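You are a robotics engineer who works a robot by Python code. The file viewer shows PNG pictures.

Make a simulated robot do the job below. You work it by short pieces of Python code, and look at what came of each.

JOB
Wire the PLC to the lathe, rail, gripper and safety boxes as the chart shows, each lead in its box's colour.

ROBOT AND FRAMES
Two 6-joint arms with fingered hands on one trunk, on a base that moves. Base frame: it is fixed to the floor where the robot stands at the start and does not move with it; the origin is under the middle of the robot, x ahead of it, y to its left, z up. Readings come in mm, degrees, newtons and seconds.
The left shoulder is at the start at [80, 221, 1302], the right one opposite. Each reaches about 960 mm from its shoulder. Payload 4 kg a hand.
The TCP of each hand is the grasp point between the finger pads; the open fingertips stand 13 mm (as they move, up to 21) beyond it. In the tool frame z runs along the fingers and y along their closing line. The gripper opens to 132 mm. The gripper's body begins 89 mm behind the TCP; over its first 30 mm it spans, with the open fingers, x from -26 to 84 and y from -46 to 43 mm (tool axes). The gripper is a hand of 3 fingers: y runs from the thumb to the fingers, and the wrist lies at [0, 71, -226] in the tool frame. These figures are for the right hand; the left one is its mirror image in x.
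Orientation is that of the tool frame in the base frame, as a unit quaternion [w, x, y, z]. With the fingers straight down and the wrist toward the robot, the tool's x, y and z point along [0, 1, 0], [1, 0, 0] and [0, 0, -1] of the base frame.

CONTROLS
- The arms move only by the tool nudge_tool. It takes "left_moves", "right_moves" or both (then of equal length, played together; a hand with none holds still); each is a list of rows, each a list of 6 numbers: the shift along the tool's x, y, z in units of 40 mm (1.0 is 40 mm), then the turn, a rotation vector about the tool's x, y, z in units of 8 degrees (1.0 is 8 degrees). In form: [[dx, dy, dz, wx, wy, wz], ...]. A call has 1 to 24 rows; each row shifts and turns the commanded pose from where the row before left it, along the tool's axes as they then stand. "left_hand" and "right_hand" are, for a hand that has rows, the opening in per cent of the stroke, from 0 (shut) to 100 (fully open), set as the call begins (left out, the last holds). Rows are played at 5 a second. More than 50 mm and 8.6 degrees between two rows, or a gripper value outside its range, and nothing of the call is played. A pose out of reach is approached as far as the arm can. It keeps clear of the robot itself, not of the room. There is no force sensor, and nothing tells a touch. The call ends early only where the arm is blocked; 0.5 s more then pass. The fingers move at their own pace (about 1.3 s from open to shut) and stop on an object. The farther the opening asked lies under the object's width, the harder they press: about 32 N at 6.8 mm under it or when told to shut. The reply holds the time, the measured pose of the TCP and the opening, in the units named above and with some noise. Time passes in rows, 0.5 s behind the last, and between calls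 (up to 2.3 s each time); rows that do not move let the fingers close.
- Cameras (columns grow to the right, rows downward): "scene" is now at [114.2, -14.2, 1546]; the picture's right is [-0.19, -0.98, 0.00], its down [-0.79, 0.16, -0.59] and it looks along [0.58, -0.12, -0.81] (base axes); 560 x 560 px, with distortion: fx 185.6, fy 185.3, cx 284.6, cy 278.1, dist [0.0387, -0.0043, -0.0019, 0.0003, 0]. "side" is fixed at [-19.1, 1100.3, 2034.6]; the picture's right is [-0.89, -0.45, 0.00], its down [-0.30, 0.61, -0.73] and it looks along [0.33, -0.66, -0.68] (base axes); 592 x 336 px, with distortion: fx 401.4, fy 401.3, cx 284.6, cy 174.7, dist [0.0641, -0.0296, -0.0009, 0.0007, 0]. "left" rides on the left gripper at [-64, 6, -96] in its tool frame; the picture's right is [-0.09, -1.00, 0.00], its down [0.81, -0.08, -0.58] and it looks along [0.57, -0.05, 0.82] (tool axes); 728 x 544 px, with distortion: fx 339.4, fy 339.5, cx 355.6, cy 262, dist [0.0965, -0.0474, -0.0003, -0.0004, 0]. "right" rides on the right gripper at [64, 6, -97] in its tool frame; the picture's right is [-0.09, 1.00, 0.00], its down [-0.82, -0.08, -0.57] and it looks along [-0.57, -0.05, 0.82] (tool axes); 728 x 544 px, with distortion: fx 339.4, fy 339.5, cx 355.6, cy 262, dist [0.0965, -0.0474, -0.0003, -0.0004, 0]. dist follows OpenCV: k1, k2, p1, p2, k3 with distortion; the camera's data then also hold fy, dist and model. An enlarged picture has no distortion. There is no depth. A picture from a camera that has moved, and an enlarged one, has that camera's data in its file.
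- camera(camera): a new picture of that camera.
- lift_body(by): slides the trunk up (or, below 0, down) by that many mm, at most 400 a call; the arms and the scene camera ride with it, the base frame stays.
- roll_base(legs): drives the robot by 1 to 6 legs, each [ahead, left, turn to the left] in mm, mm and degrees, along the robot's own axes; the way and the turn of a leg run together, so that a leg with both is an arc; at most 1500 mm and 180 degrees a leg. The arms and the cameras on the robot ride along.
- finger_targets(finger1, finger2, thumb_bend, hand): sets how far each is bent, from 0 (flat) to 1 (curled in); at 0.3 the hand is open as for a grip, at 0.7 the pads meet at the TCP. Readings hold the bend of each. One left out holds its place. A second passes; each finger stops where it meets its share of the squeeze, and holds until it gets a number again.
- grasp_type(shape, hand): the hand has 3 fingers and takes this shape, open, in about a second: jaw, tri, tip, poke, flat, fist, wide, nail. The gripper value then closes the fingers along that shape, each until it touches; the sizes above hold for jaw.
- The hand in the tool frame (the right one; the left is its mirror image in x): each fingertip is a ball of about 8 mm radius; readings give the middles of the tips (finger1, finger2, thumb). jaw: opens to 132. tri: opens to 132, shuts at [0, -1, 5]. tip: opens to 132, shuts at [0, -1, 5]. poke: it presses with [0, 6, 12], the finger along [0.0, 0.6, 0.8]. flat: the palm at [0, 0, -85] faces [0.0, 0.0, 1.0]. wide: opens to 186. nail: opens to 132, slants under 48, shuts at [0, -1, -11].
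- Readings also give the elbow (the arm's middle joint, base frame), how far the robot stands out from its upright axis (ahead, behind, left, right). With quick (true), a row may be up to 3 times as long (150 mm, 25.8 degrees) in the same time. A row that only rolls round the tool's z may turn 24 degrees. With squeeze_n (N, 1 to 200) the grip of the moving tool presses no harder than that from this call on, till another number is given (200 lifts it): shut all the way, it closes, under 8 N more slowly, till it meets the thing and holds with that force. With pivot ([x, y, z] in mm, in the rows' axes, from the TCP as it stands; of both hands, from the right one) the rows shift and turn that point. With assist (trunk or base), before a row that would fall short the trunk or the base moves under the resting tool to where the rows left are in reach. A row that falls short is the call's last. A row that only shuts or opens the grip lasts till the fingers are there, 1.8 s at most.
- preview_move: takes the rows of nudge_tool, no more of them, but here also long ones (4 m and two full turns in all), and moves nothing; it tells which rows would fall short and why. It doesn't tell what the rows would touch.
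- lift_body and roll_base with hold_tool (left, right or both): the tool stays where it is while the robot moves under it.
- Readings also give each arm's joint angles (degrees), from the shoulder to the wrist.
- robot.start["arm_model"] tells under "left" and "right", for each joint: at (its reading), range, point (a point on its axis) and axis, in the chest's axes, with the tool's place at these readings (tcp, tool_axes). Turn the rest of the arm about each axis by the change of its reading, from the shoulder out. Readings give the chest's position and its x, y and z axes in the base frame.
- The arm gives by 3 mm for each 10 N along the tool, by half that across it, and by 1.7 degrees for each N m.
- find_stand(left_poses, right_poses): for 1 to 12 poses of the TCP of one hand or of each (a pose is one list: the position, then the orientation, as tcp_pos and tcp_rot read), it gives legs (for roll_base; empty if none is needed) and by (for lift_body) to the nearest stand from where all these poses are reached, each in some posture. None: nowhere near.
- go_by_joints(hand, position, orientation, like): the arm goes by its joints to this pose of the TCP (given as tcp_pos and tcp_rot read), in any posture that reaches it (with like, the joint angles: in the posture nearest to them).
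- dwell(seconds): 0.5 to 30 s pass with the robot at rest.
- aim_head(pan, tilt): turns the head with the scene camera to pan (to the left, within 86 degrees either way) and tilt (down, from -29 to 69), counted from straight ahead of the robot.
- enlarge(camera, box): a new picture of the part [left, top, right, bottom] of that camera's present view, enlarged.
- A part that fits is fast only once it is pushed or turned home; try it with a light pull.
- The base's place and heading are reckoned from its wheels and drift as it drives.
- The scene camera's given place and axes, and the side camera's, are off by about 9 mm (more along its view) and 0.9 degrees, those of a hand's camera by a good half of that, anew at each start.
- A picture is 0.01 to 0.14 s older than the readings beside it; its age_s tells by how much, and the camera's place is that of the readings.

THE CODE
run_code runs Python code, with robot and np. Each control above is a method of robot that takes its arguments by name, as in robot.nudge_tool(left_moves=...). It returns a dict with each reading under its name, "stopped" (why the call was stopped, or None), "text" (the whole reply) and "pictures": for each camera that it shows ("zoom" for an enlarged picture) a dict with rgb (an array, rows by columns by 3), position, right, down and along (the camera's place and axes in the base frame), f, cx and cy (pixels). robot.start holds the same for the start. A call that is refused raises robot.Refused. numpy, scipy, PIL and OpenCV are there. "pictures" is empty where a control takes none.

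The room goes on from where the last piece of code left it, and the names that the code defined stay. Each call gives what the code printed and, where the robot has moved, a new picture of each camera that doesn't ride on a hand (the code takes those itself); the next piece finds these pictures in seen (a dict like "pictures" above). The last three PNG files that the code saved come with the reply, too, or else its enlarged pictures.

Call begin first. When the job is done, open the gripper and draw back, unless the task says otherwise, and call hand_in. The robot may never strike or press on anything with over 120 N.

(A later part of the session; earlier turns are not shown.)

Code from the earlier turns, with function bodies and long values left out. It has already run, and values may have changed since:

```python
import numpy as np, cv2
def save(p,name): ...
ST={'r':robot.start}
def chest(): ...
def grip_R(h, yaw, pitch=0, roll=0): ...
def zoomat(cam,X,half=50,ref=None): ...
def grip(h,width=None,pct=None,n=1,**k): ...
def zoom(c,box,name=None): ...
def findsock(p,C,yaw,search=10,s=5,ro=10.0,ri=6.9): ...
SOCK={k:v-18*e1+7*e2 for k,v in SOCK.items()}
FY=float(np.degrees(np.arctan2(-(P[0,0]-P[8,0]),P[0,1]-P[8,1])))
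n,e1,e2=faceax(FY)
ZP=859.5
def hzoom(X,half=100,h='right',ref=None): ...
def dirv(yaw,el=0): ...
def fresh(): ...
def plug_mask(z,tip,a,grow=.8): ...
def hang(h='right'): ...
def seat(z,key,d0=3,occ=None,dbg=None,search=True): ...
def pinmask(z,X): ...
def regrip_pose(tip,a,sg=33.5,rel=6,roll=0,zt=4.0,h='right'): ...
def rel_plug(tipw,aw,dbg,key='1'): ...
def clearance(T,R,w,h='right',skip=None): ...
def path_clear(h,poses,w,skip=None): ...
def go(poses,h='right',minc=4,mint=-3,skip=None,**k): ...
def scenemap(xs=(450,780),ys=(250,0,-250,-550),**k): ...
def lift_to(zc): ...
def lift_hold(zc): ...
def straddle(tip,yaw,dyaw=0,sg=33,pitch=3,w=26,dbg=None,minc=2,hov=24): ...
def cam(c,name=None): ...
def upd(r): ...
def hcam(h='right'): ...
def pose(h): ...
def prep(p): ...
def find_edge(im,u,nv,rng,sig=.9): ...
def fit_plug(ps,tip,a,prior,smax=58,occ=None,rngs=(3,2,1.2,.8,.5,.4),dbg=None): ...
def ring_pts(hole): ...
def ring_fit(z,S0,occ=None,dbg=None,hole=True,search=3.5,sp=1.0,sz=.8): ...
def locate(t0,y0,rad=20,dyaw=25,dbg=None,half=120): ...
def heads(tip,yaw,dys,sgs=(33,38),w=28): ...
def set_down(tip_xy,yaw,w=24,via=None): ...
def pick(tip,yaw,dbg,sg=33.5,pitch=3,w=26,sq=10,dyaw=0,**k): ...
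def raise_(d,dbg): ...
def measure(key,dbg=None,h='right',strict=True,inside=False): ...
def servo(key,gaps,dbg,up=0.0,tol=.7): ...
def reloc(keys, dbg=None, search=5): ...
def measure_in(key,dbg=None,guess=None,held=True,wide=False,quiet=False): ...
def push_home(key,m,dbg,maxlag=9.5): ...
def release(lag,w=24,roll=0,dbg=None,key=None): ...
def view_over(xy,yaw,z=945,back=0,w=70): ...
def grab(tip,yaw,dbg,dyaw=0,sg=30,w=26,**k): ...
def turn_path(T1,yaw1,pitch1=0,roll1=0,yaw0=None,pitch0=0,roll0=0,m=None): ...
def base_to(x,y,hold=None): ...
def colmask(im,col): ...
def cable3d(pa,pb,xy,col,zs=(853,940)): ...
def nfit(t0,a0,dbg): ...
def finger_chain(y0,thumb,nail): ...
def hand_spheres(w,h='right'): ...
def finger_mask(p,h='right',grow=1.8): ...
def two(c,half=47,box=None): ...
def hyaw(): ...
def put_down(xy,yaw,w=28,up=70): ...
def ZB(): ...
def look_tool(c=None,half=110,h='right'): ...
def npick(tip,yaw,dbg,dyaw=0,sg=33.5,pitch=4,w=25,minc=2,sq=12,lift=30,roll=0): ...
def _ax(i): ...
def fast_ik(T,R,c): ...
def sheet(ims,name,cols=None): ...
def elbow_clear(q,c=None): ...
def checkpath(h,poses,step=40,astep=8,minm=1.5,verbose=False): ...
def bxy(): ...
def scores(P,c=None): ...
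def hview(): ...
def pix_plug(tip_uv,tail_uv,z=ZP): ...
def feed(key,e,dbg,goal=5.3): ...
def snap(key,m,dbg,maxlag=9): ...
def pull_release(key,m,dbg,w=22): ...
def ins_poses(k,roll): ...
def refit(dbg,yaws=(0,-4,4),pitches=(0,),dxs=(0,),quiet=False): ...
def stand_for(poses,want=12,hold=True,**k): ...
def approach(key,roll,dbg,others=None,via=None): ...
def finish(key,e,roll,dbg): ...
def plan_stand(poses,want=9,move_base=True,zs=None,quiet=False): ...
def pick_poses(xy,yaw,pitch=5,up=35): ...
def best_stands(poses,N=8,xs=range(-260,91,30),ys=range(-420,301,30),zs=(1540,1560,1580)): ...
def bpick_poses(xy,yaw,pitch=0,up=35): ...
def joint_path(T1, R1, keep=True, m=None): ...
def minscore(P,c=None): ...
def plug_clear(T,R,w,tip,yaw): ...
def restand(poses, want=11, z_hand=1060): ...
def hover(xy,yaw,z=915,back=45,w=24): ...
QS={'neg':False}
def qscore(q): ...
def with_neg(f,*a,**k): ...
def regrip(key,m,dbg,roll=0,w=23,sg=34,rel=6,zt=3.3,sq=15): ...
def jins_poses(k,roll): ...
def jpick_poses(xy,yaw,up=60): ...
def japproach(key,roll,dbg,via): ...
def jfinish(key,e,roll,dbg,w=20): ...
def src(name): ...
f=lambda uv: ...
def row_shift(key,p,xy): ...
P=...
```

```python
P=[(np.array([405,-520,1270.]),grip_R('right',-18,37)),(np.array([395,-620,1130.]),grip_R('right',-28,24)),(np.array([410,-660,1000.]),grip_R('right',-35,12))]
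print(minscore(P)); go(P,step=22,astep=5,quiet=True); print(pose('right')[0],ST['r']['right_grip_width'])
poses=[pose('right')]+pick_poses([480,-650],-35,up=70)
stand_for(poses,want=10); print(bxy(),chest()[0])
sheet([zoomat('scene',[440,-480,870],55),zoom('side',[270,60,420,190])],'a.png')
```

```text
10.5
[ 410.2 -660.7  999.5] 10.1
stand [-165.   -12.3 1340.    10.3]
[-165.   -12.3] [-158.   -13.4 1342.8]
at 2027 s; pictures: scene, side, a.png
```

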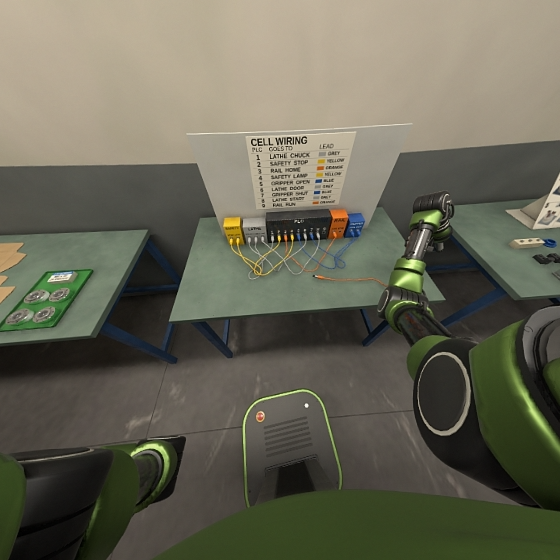

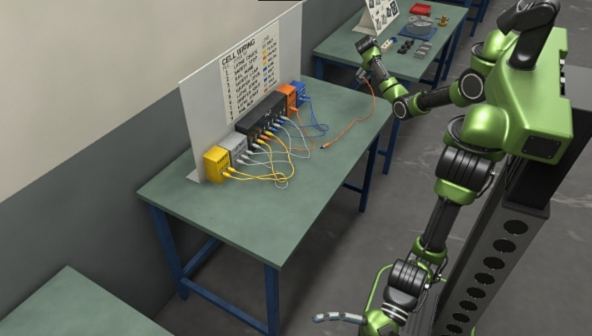

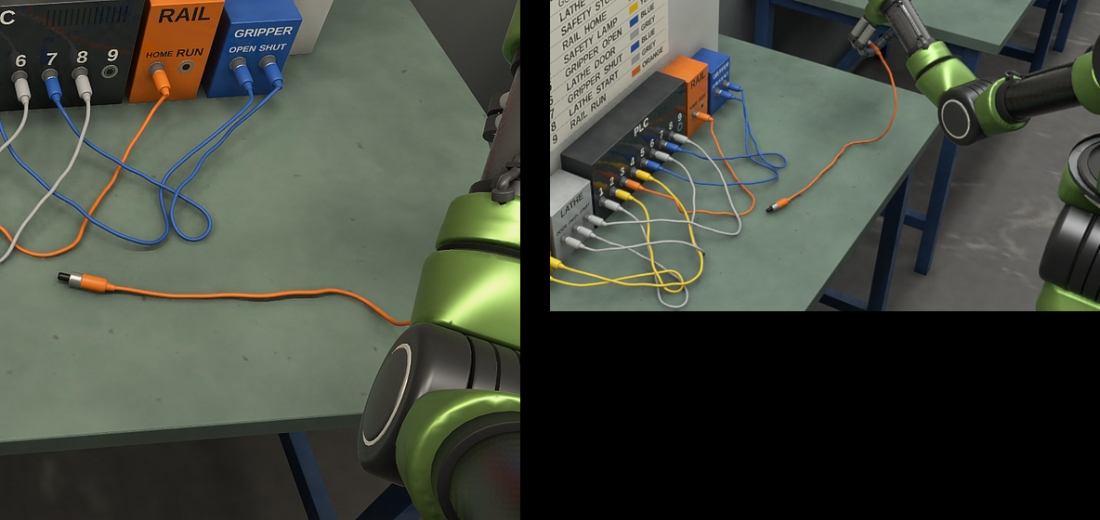

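```python
plan_stand(jpick_poses(np.array([545,-660.]),-20)+jins_poses('RUN',19),want=13)
print(minscore(pick_poses([545,-660],-20,up=70)))
put_down(np.array([512,-650.]),-20,w=24,up=65)
tA,yA=locate(np.array([512,-650,ZP])+dirv(-20)*34,-20,rad=14,dyaw=25)
save(hview(),'a.png')
```

```text
stand [  10.    30.  1360.    13.1]
-99
path fails at [ 491.9 -652.1  890.8] [ 30.8  65.9   0.   12.1 -41.4 -74.1 -86.2] 1.2
Traceback (most recent call last):
  File "code286", line 3, in <module>
    put_down(np.array([512,-650.]),-20,w=24,up=65)
    ~~~~~~~~^^^^^^^^^^^^^^^^^^^^^^^^^^^^^^^^^^^^^^
  File "code106", line 4, in put_down
    go([(np.array([xy[0],xy[1],z0+14]),R)],step=15,quiet=True); go((np.array([xy[0],xy[1],z0]),R),step=5,mint=-5,quiet=True)
    ~~^^^^^^^^^^^^^^^^^^^^^^^^^^^^^^^^^^^^^^^^^^^^^^^^^^^^^^^^
RuntimeError: path not reachable
at 2027 s; pictures: none, as the robot has not moved
```

```python
poses=[pose('right')]+pick_poses([545,-660],-20,up=70)
stand_for(poses,want=12,zs=[1480,1500,1520,1540]); print(bxy(),chest()[0],minscore(poses))
put_down(np.array([512,-650.]),-20,w=24,up=65)
tA,yA=locate(np.array([512,-650,ZP])+dirv(-20)*34,-20,rad=14,dyaw=25)
save(hview(),'a.png')
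```

```text
stand [ -50.   -90.  1480.    13.9]
base [-47.0, -90.4, -0.6] None
[-47.  -90.4] [ -45.   -91.  1478.4] 13.8
right w 24.3 bend [0.68, 0.69, 0.48] tips [[11.7, 20.1, -9.9], [-12.1, 19.1, -11.8], [-0.2, -21.0, -11.7]]
plug [ 541.  -668.8  859.2] yaw -30.4 sc 1.96 inl 0.96 gap 156.1
at 2042 s; pictures: scene, side, a.png
```

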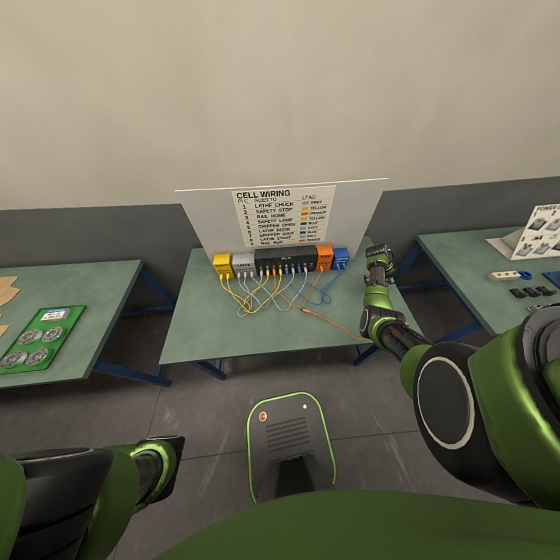

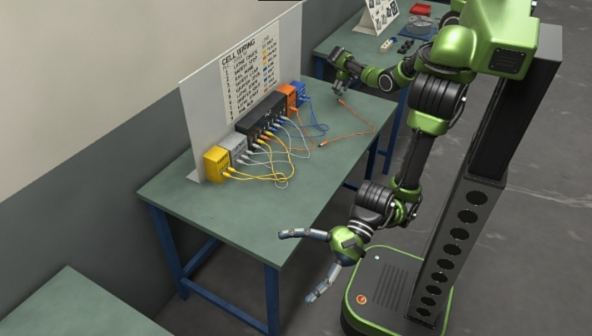

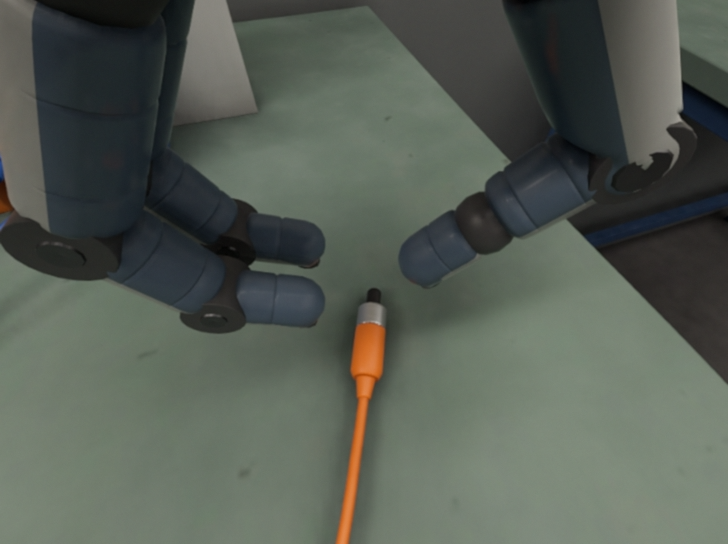

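```python
T,R=pose('right'); go((T+[0,0,60],grip_R('right',-20,12)),step=20,quiet=True)
upd(robot.grasp_type(shape='jaw',hand='right')); grip('right',24)
pics=scenemap(xr=(220,880),yr=(-820,0))
```

```text
right w 24.5 bend [0.63, 0.63, 0.63] tips [[11.7, 18.7, 5.4], [-12.3, 19.3, 5.3], [0.3, -19.9, 3.6]]
at 2046 s; pictures: scene, side, map.png
```

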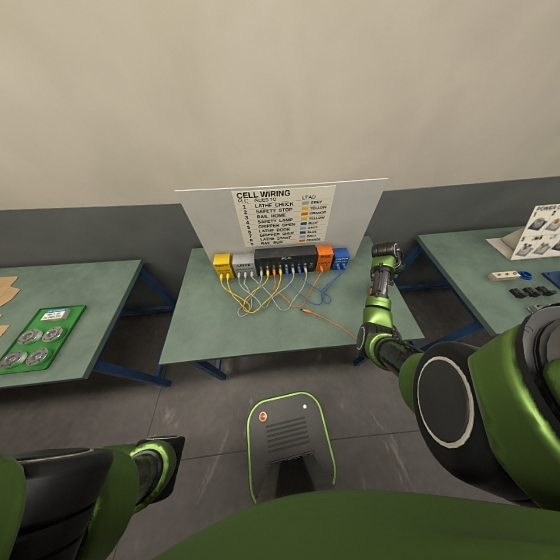

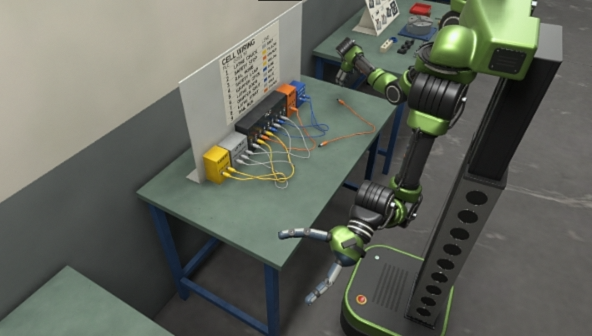

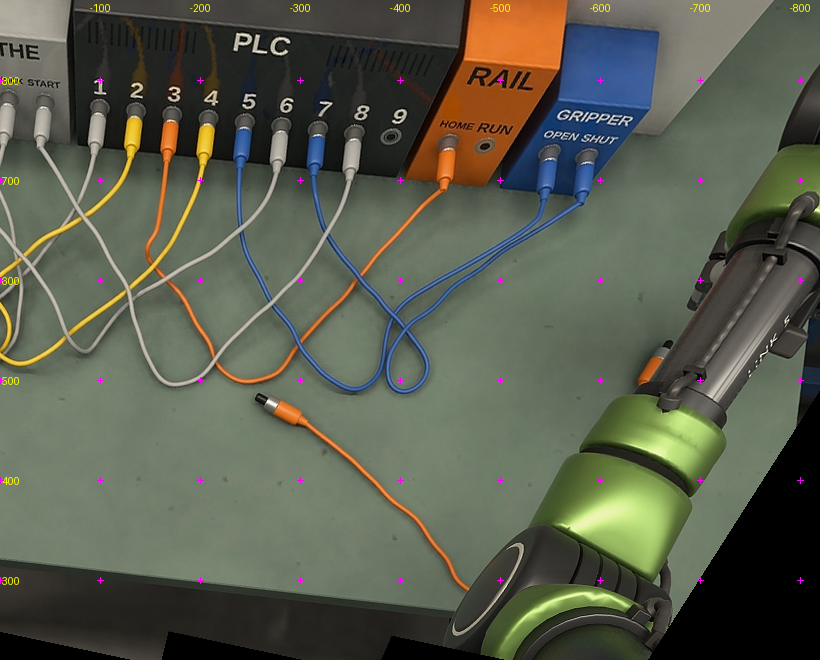

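```python
B=np.array([483,-256.])
st=restand(jpick_poses(B,62)+jins_poses('9',16),want=13); print(bxy(),chest()[0],minscore(jpick_poses(B,62)+jins_poses('9',16)))
dbg=[]
T0,R0=jins_poses('9',16)[0]
Tv=T0-n*35+[0,0,25]
P=joint_path(Tv-n*30+[0,0,35],R0)+[(Tv,R0)]; print(minscore(P)); go(P,step=25,astep=7,hand=20.5/1.32,quiet=True); fresh()
p=hzoom(SOCK['9'],170); dbg.append(p['rgb'][::-1,::-1])
X_,sc,_,xy=findsock(p,SOCK['9'],FY,14); print(sc,xy,SOCK['9'])
sheet(dbg,'a.png')
```

```text
stand [  10.   -90.4 1460.    14.2]
base [11.6, -94.0, 0.2] None
[ 11.6 -94. ] [  11.7  -90.3 1460.1] 13.9
9.4
0.5833425521850586 (np.float64(-3.3185921669006344), np.float64(7.23227902650833)) [ 719.9 -375.8  902.1]
at 2056 s; pictures: scene, side, a.png
```

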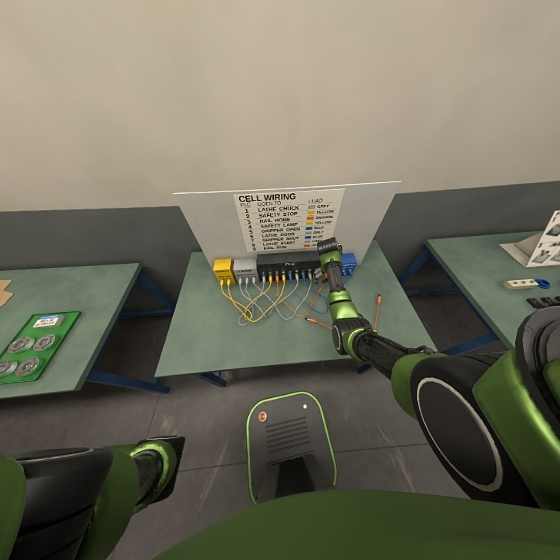

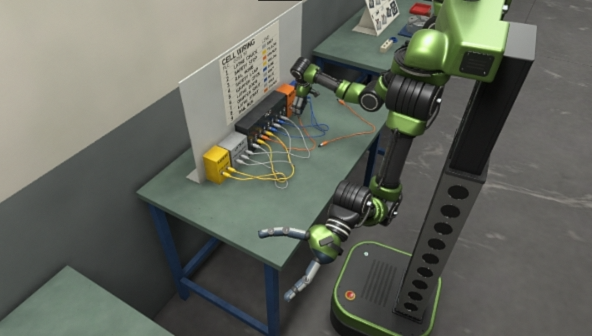

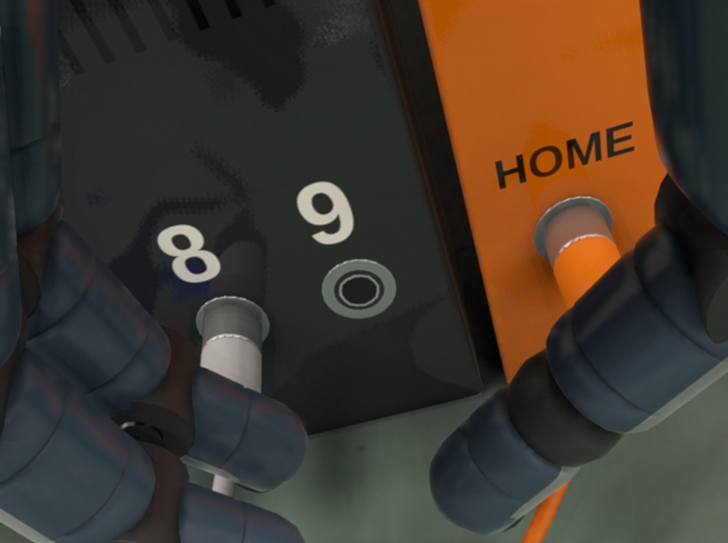

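```python
row_shift('9',p,xy)
dbg=[]; reloc(['9'],dbg,4)
T0,R0=jins_poses('9',16)[0]; go((T0-n*12+[0,0,12],R0),step=10,minc=2,quiet=True); fresh()
reloc(['9'],dbg,4); reloc(['9'],dbg,3); print(SOCK['9'])
for T,R in jins_poses('9',16): print(T.round(), {k:round(v,1) for k,v in clearance(T,R,13).items()})
sheet(dbg[-1:]+[hview()],'a.png')
```

```text
shift [-8.9  2.3  0. ]
reloc 9 [ 0.7  0.1 -0.7] 81 81
reloc 9 [-0.5 -0.8 -0.8] 81 81
reloc 9 [ 0.   0.  -0.8] 81 81
[ 711.3 -374.2  902.1]
[ 659. -371.  906.] {'box': 27.2, 'board': 66.9, 'table': 38.0, 'plug': 7.8}
[ 689. -374.  906.] {'box': -2.8, 'board': 36.9, 'table': 38.0, 'plug': 5.9}
[ 599. -367.  926.] {'box': 88.5, 'board': 126.9, 'table': 58.0, 'plug': 44.6}
[ 677. -384.  945.] {'box': 10.9, 'board': 48.1, 'table': 76.4, 'plug': 29.9}
at 2057 s; pictures: scene, side, a.png
```

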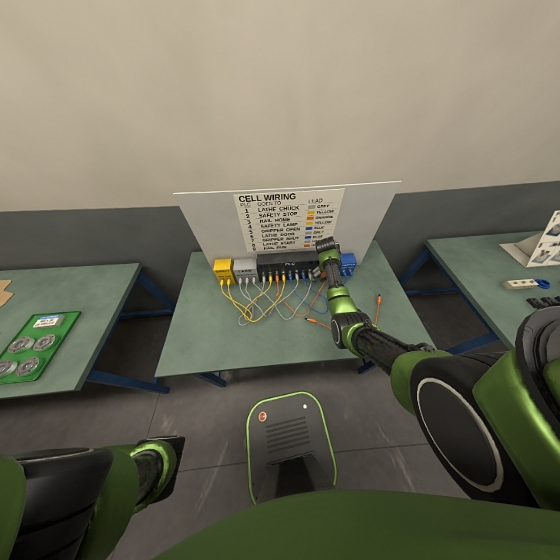

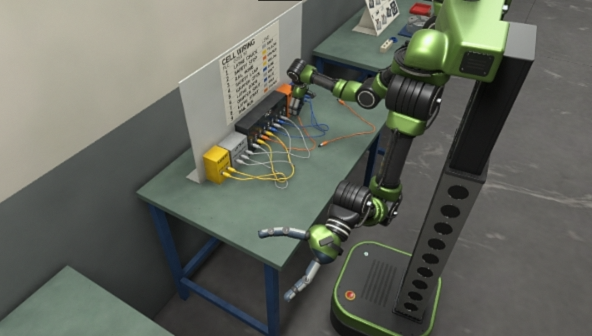

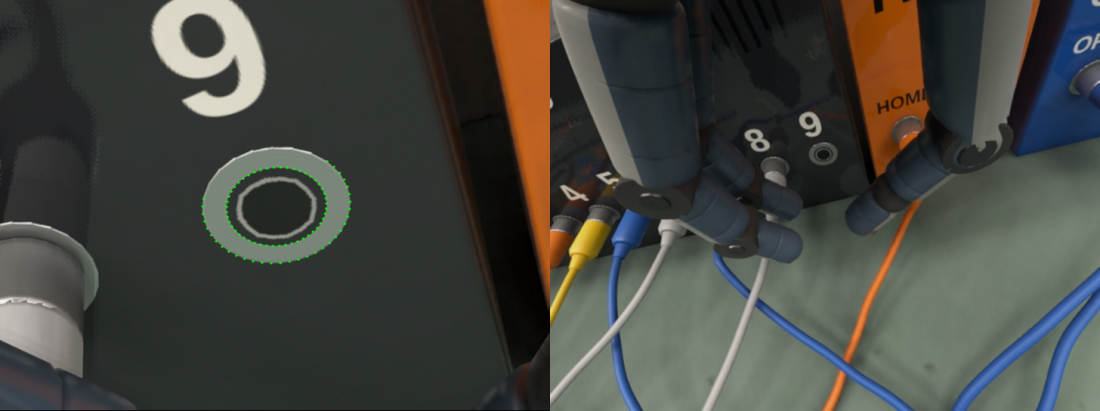

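```python
T,R=pose('right'); go((T-n*70+[0,0,45],R),step=20,quiet=True)
hover(B+[-4,-2],62,z=925)
t,y=locate(np.array([B[0]-4,B[1]-2,ZP]),62,rad=16,dyaw=12); save(hview(),'a.png')
via=[(np.array([500,-320,945.]),grip_R('right',42,4,4)),(np.array([560,-360,965.]),grip_R('right',12,4,12))]
print(minscore(via))
```

```text
min score 11.8
plug [ 483.3 -259.5  857.9] yaw 62.1 sc 1.68 inl 0.76 gap 236.1
15.1
at 2063 s; pictures: scene, side, a.png
```

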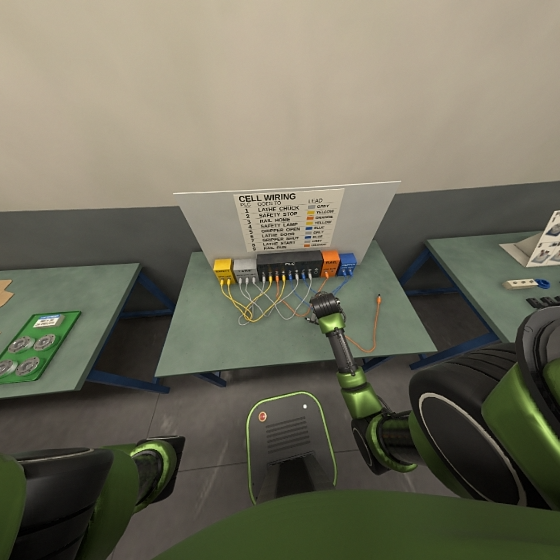

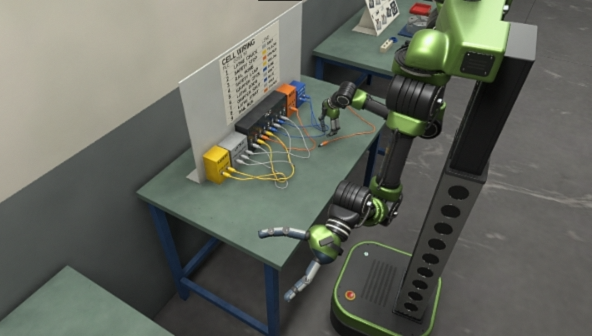

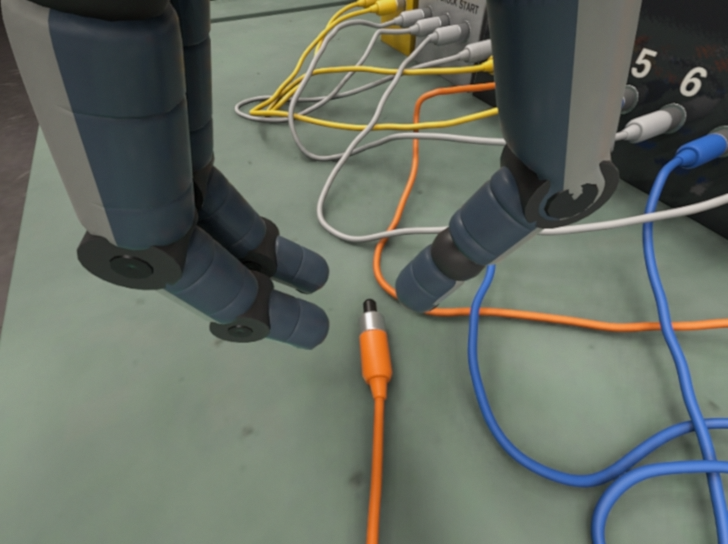

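```python
dbg=[]
try:
    grab(t,y,dbg,sg=33.5,w=24)
    e=japproach('9',16,dbg,via)
finally: sheet(dbg[-4:],'a.png',2)
```

```text
hover fit [ 483.8 -258.3  858.8] [62.2 -0.2] inl 0.87
down at [ 465.7 -288.4  864.2] in hand: tip [-33.7  -0.6   6.1] axis at x=0 [-0.7  6.1] yaw 0.1 pitch -0.0 inl 0.99
right w 8.7 bend [0.66, 0.67, 0.67] tips [[11.9, 13.1, 5.9], [-12.8, 13.0, 6.5], [0.4, -15.1, 4.1]]
in hand: tip [-33.6   0.4   6.1] axis at x=0 [-0.   6.5] yaw 0.8 pitch -0.7 inl 0.99
w 11.4
in hand: tip [-33.8   0.3   6.3] axis [-0.2  7. ] yaw 0.9 pitch -1.1 inl 0.96 w 10.8
9 gap 16.0 right 1.3 up -0.2 | yaw 0.3 el 0.0 | tip [-33.8   0.3   6.4] cz 6.9 inl 0.91 ring 81/81 jump 1.4 w 10.8
9 gap 7.6 right -0.0 up -0.5 | yaw 0.3 el 0.2 | tip [-33.8   0.4   6.3] cz 6.9 inl 1.00 ring 65/65 jump 0.7 w 10.8
9 gap 3.1 right 0.6 up -0.1 | yaw 0.4 el 0.1 | tip [-33.7   0.4   6.3] cz 6.8 inl 1.00 ring 59/61 jump 0.8 w 10.8
9 gap 2.0 right -0.8 up -0.1 | yaw 0.4 el -0.1 | tip [-33.7   0.4   6.3] cz 6.7 inl 0.99 ring 56/58 jump 0.6 w 10.8
9 gap 1.5 right 0.4 up -0.5 | yaw 0.9 el -0.4 | tip [-33.7   0.4   6.6] cz 6.7 inl 0.96 ring 59/59 jump 0.9 w 10.9
at 2079 s; pictures: scene, side, a.png
```

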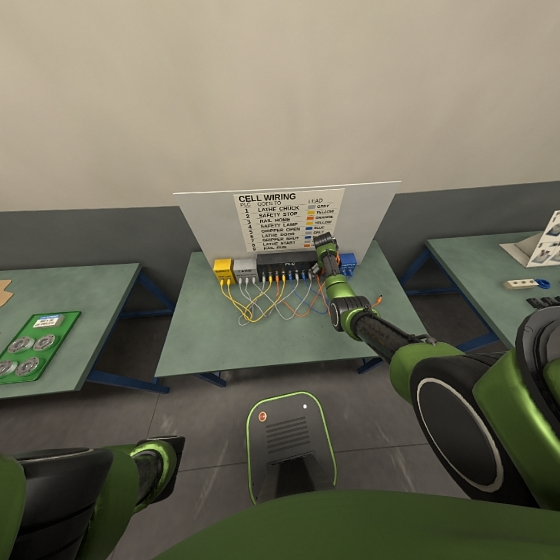

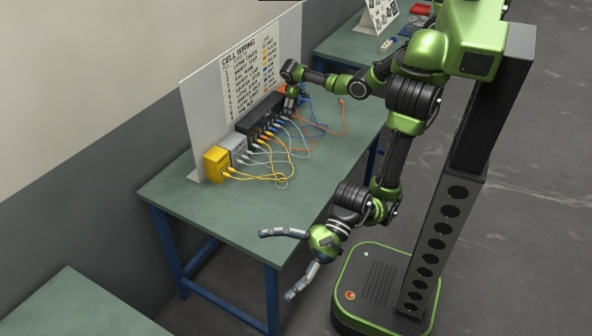

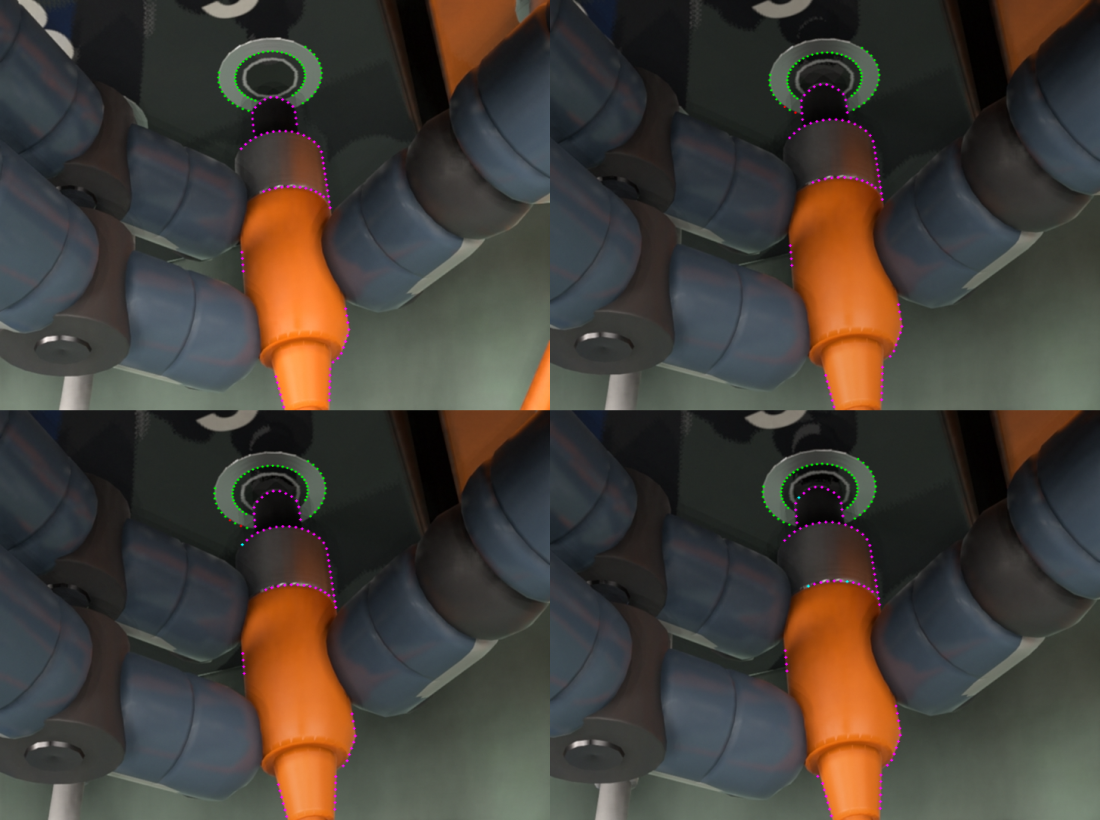

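```python
dbg=[]
try:
    m=feed('9',e,dbg)
    m=regrip('9',m,dbg,roll=16,w=20.5,sg=34.8,rel=7,zt=3.3,sq=18)
    m=snap('9',m,dbg,maxlag=8.5); print(m)
finally:
    sheet(dbg[-4:],'a.png',2)
```

```text
9 depth 0.6 yaw 0.9 el -3.2 | tip [-33.2  -0.1   7.7] cy -0.5 cz 6.3 inl 0.91 ring 44 | tcp-face 32.4 w 10.9 roll 16.1 pitch -1.0 yaw -0.7
   cmd 4.0 lag 2.2 slip 0.5 rot 2.7
9 depth 3.2 yaw 1.0 el -1.5 | tip [-33.2   0.2   6.6] cy -0.5 cz 6.2 inl 0.85 ring 38 | tcp-face 29.9 w 10.9 roll 16.2 pitch -1.0 yaw -0.7
   cmd 7.0 lag 2.4 slip 0.5 rot 1.0
9 depth 5.3 yaw 0.6 el -1.1 | tip [-33.4  -0.    6.7] cy -0.5 cz 6.6 inl 0.86 ring 25 | tcp-face 27.9 w 10.9 roll 16.3 pitch -1.1 yaw -0.6
   cmd 9.0 lag 1.9 slip 0.3 rot 0.6
right w 21.3 bend [0.64, 0.64, 0.63] tips [[11.4, 18.2, 5.3], [-12.7, 18.1, 5.8], [-0.6, -19.9, 3.6]]
9 depth 4.9 yaw -0.5 el 0.1 | tip [-31.6  -0.1   6.9] cy -0.2 cz 7.5 inl 0.83 ring 31 | tcp-face 26.6 w 21.4 roll 16.2 pitch -0.8 yaw -0.7
9 depth 4.2 yaw -0.5 el 0.3 | tip [-34.3   0.    7.8] cy -0.1 cz 3.9 inl 0.94 ring 29 | tcp-face 30.7 w 21.4 roll 15.8 pitch 6.9 yaw -0.6
right w 13.2 bend [0.67, 0.67, 0.66] tips [[11.9, 12.9, 4.5], [-12.2, 13.2, 4.9], [-0.4, -13.1, 2.4]]
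9 depth 4.5 yaw -0.7 el 0.5 | tip [-34.8  -0.    7.4] cy -0.1 cz 3.7 inl 0.90 ring 36 | tcp-face 30.9 w 13.1 roll 15.8 pitch 6.9 yaw -0.6
9 depth 4.4 yaw -0.2 el 0.3 | tip [-34.3   0.2   7.5] cy -0.0 cz 3.5 inl 0.88 ring 26 | tcp-face 30.6 w 13.2 roll 15.8 pitch 6.9 yaw -0.4
   cmd 2.5 lag 2.2 slip 0.4
9 depth 6.2 yaw -1.0 el 3.4 | tip [-35.1   0.1   6.5] cy -0.1 cz 4.4 inl 0.98 ring 28 | tcp-face 29.4 w 13.1 roll 15.9 pitch 6.9 yaw -0.4
   cmd 5.0 lag 2.5 slip -0.3
9 depth 7.0 yaw -1.3 el 4.5 | tip [-35.3   0.1   6.3] cy -0.1 cz 5.0 inl 0.94 ring 19 | tcp-face 28.8 w 13.1 roll 15.9 pitch 6.8 yaw -0.3
   cmd 7.5 lag 5.2 slip -0.5
9 depth 7.8 yaw -1.1 el 3.8 | tip [-34.2   0.1   5.2] cy -0.1 cz 3.6 inl 0.93 ring 16 | tcp-face 26.7 w 13.1 roll 15.8 pitch 6.6 yaw -0.4
   cmd 10.0 lag 5.5 slip 0.6
9 depth 12.2 yaw -1.5 el 2.8 | tip [-34.2  -0.2   5.8] cy -0.1 cz 3.7 inl 0.96 ring -9 | tcp-face 22.5 w 13.1 roll 15.9 pitch 6.6 yaw -0.4
   cmd 12.5 lag 3.7 slip 0.5
9 depth 12.4 yaw -1.4 el 2.2 | tip [-34.1  -0.3   6.2] cy -0.1 cz 3.8 inl 0.94 ring -8 | tcp-face 22.1 w 13.1 roll 15.9 pitch 6.5 yaw -0.5
   cmd 14.0 lag 4.9 slip 0.7
{'dep': np.float64(12.415633113396545), 'tip': array([ 724. , -375.4,  901.9]), 'a': array([ 1. , -0.1,  0. ]), 'S': array([ 711.7, -374.3,  901.4]), 'inl': 0.9411764705882353, 'c': array([ 0. , -0.1,  3.8]), 'tf': np.float64(22.12764760777722), 'g': -8, 'lag': np.float64(4.916532142578712), 'home': True}
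at 2090 s; pictures: scene, side, a.png
```

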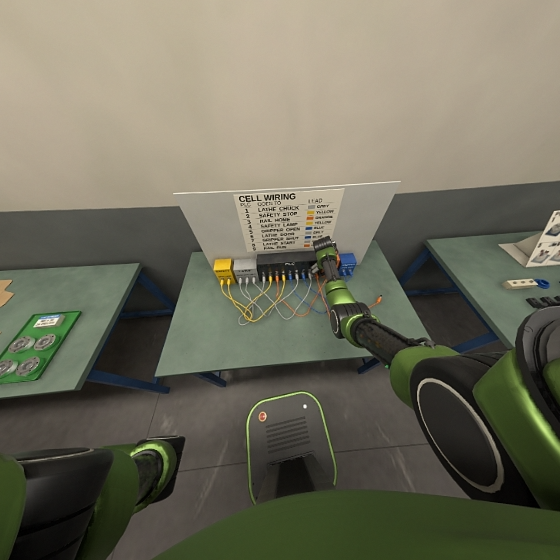

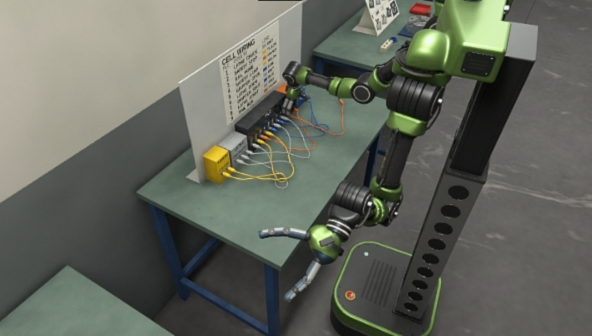

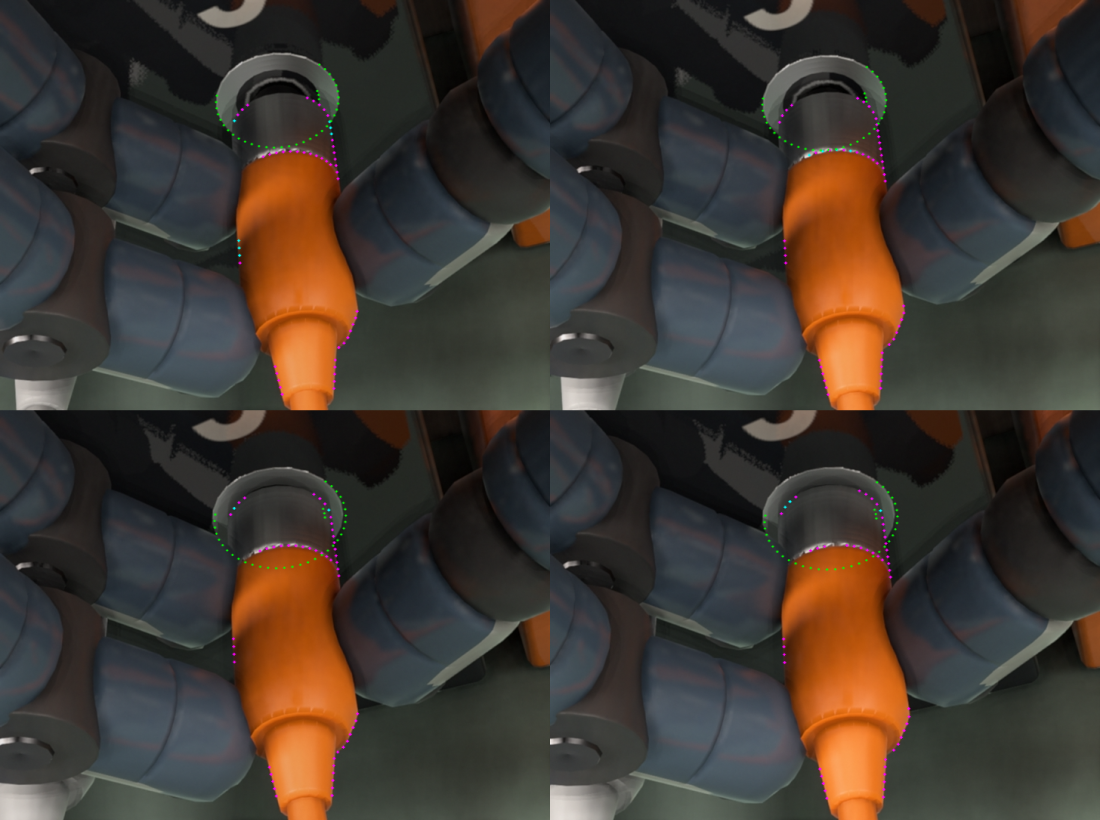

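```python
dbg=[]; m['lag']=min(m['lag'],5); pull_release('9',m,dbg,w=20.5)
T,R=pose('right'); go((T-n*50+[0,-3,40],R),step=14,quiet=True)
P=joint_path(np.array([590,-250,1000.]),grip_R('right',10,18)); print(minscore(P)); go(P,step=30,astep=7,quiet=True)
pics=scenemap(xr=(220,880),yr=(-820,0))
```

```text
9 depth 11.4 yaw -0.8 el -0.6 | tip [-34.5  -0.6   8.4] cy -0.3 cz 4.0 inl 0.90 ring -9 | tcp-face 23.9 w 12.7 roll 15.7 pitch 7.0 yaw -0.3
   pull: hand back 1.8 of 6.9
9 depth 12.7 yaw -1.7 el 3.3 | tip [-36.2  -0.6   8.2] cy -0.4 cz 6.1 inl 0.76 ring -9 | tcp-face 24.2 w 12.7 roll 15.7 pitch 6.8 yaw -0.4
right w 20.9 bend [0.64, 0.64, 0.64] tips [[11.8, 18.2, 5.4], [-11.7, 17.2, 5.0], [-0.3, -17.9, 3.3]]
13.2
at 2100 s; pictures: scene, side, map.png
```

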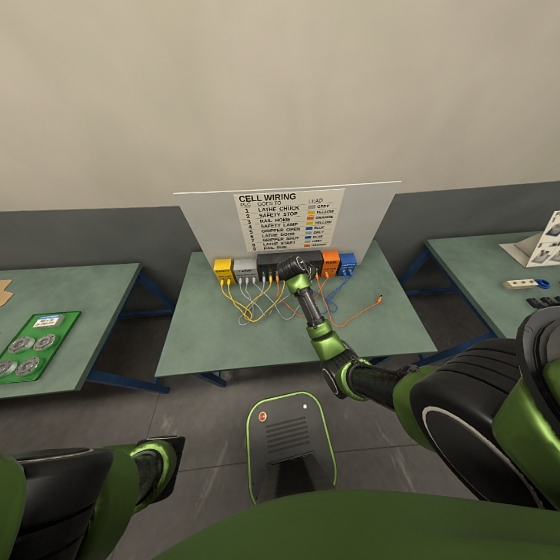

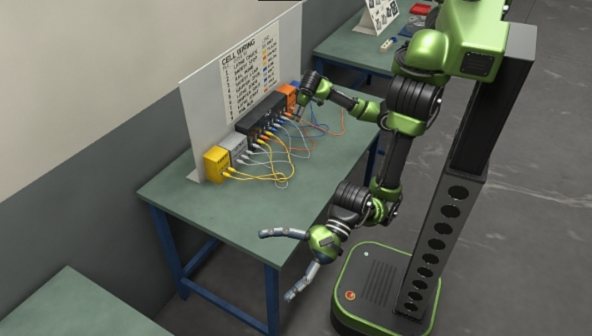

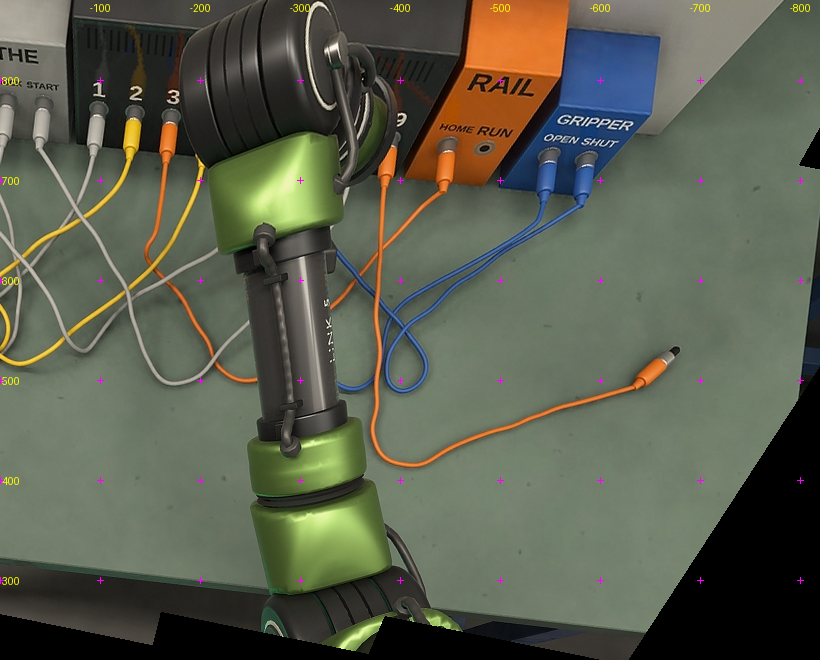

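```python
QS['neg']=False
A=np.array([532,-678.]); poses=jpick_poses(A,-47)+jins_poses('RUN',19)
print(minscore(poses)); st=restand(poses,want=12); print(bxy(),chest()[0],minscore(poses)); scores(poses)
dbg=[]
T0,R0=jins_poses('RUN',19)[0]
Tv=T0-n*35+[0,0,25]
P=joint_path(Tv-n*30+[0,0,35],R0)+[(Tv,R0)]; print(minscore(P)); go(P,step=25,astep=7,hand=20.5/1.32,quiet=True); fresh()
p=hzoom(SOCK['RUN'],170); dbg.append(p['rgb'][::-1,::-1])
X_,sc,_,xy=findsock(p,SOCK['RUN'],FY,14); print(sc,xy,SOCK['RUN'])
sheet(dbg,'a.png')
```

```text
10.2
stand [  11.6  -94.  1480.    11.5]
[ 11.6 -94. ] [  12.7  -89.5 1475.8] 11.9
[ 509. -653.  864.] (array([ 32.,  30.,   0.,  53., -39., -94., -74.]), np.float64(15.6), 210)
[ 509. -653.  924.] (array([  32.,   28.,    0.,   66.,  -40., -103.,  -81.]), np.float64(12.3), 228)
[ 652. -461.  906.] (array([ 16.,  33.,   0.,  57., -21., -85., -99.]), np.float64(17.5), 245)
[ 682. -463.  906.] (array([ 15.,  40.,   0.,  45., -21., -80., -97.]), np.float64(11.9), 259)
[ 593. -456.  926.] (array([  17.,   22.,    0.,   78.,  -20.,  -93., -104.]), np.float64(21.6), 209)
[ 670. -475.  944.] (array([  16.,   37.,    0.,   57.,  -20.,  -88., -101.]), np.float64(17.4), 261)
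13.6
0.8553064465522766 (np.float64(-1.2046492379158735), np.float64(1.8625308275222778)) [ 704.5 -463.5  902.1]
at 2105 s; pictures: scene, side, a.png
```

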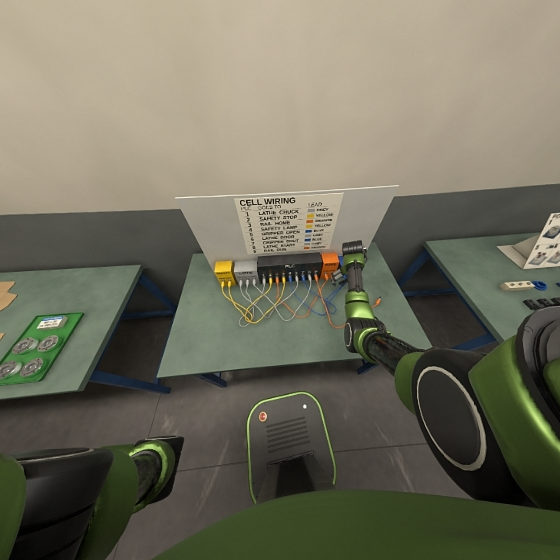

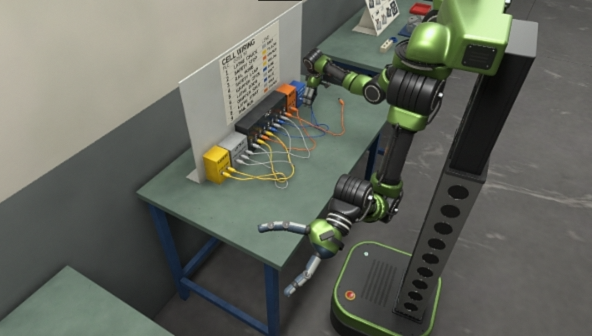

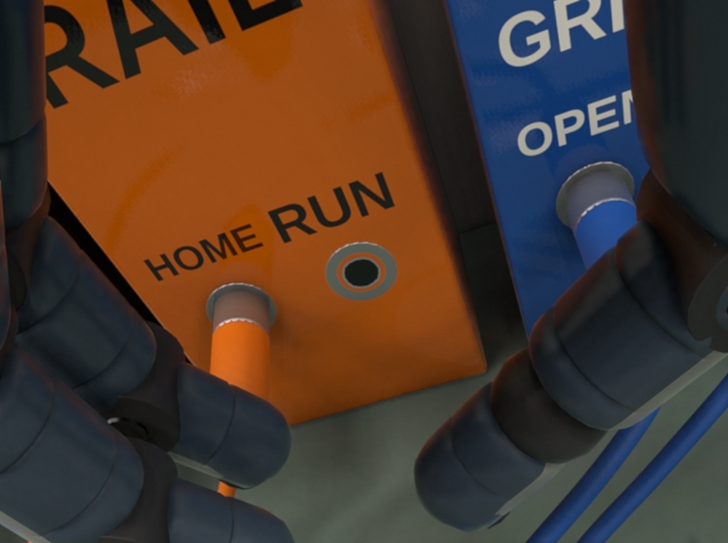

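```python
dbg=[]; reloc(['RUN'],dbg,4)
T0,R0=jins_poses('RUN',19)[0]; go((T0-n*12+[0,0,12],R0),step=10,minc=2,quiet=True); fresh()
reloc(['RUN'],dbg,4); reloc(['RUN'],dbg,3); print(SOCK['RUN'])
T,R=pose('right'); go((T-n*70+[0,0,45],R),step=20,quiet=True)
hover(A,-47,z=925)
t,y=locate(np.array([A[0],A[1],ZP]),-47,rad=16,dyaw=12); sheet(dbg[-1:]+[hview()],'a.png')
via=[(np.array([520,-610,930.]),grip_R('right',-35,6,4)),(np.array([560,-490,955.]),grip_R('right',-12,6,14))]
print(minscore(via))
```

```text
reloc RUN [-1.3  1.1 -0.9] 109 129
reloc RUN [ 0.3 -1.3 -0.1] 109 129
reloc RUN [ 0.  -0.  -0.2] 111 129
[ 703.4 -463.7  902.1]
min score 7.2
plug [ 534.  -677.8  858.8] yaw -46.8 sc 1.83 inl 0.83 gap 152.6
17.4
at 2112 s; pictures: scene, side, a.png
```

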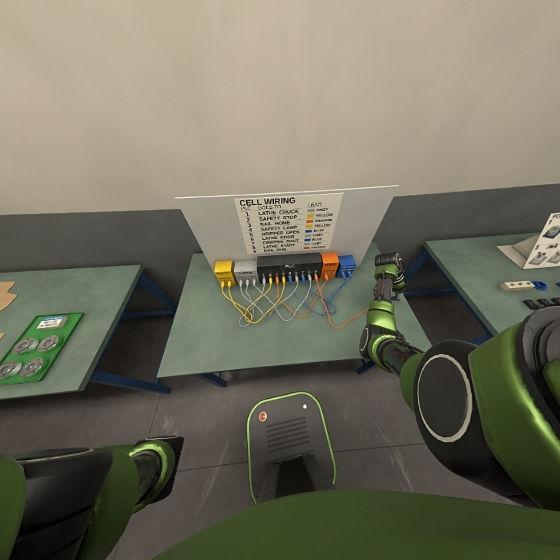

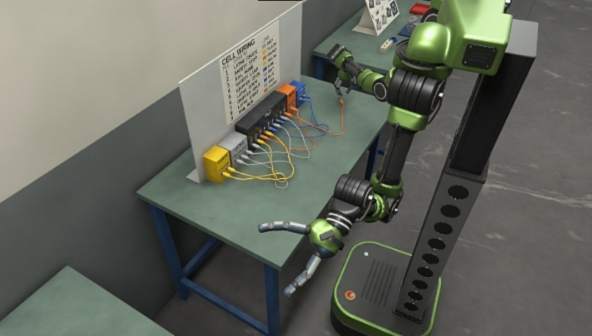

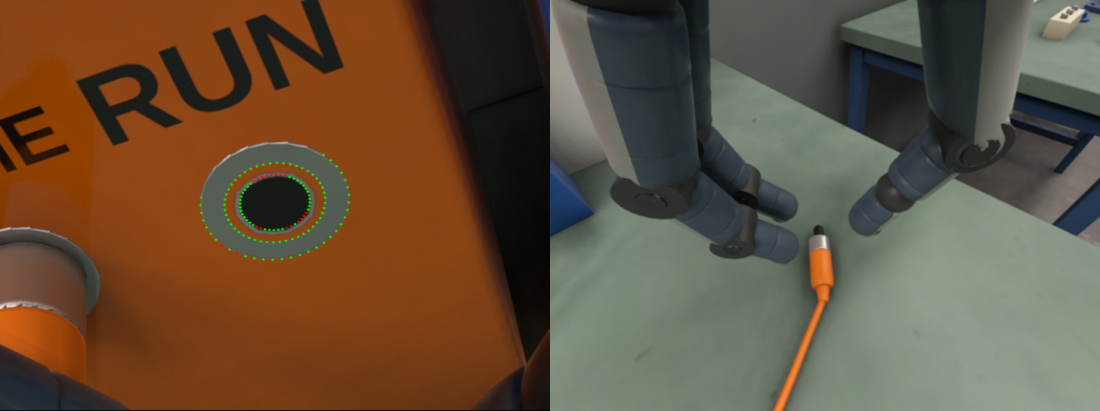

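```python
dbg=[]
try:
    grab(t,y,dbg,sg=33.5,w=24)
    e=japproach('RUN',19,dbg,via)
finally: sheet(dbg[-4:],'a.png',2)
```

```text
hover fit [ 533.2 -677.1  858.8] [-46.9  -0.5] inl 0.85
down at [ 511.7 -652.7  863.7] in hand: tip [-32.6  -0.6   6.3] axis at x=0 [-0.6  6.1] yaw 0.1 pitch 0.3 inl 0.90
right w 10.4 bend [0.67, 0.67, 0.66] tips [[12.1, 13.1, 4.7], [-12.0, 11.6, 5.6], [0.8, -15.7, 4.3]]
in hand: tip [-32.4  -1.3   6.2] axis at x=0 [-0.9  6.4] yaw -0.8 pitch -0.3 inl 1.00
w 11.5
in hand: tip [-32.7  -1.7   7. ] axis [-1.  7.] yaw -1.2 pitch -0.1 inl 1.00 w 11.4
RUN gap 13.9 right 1.2 up 0.2 | yaw 0.2 el -0.1 | tip [-32.8  -1.7   7. ] cz 7.1 inl 0.99 ring 112/129 jump 1.9 w 11.4
RUN gap 7.7 right -1.5 up -0.7 | yaw -0.6 el 0.9 | tip [-32.7  -2.3   6.4] cz 7.1 inl 0.96 ring 86/104 jump 1.0 w 11.3
RUN gap 2.5 right 0.6 up -1.0 | yaw -0.9 el 1.7 | tip [-32.7  -2.4   6.2] cz 7.3 inl 0.97 ring 76/90 jump 0.4 w 11.3
at 2126 s; pictures: scene, side, a.png
```

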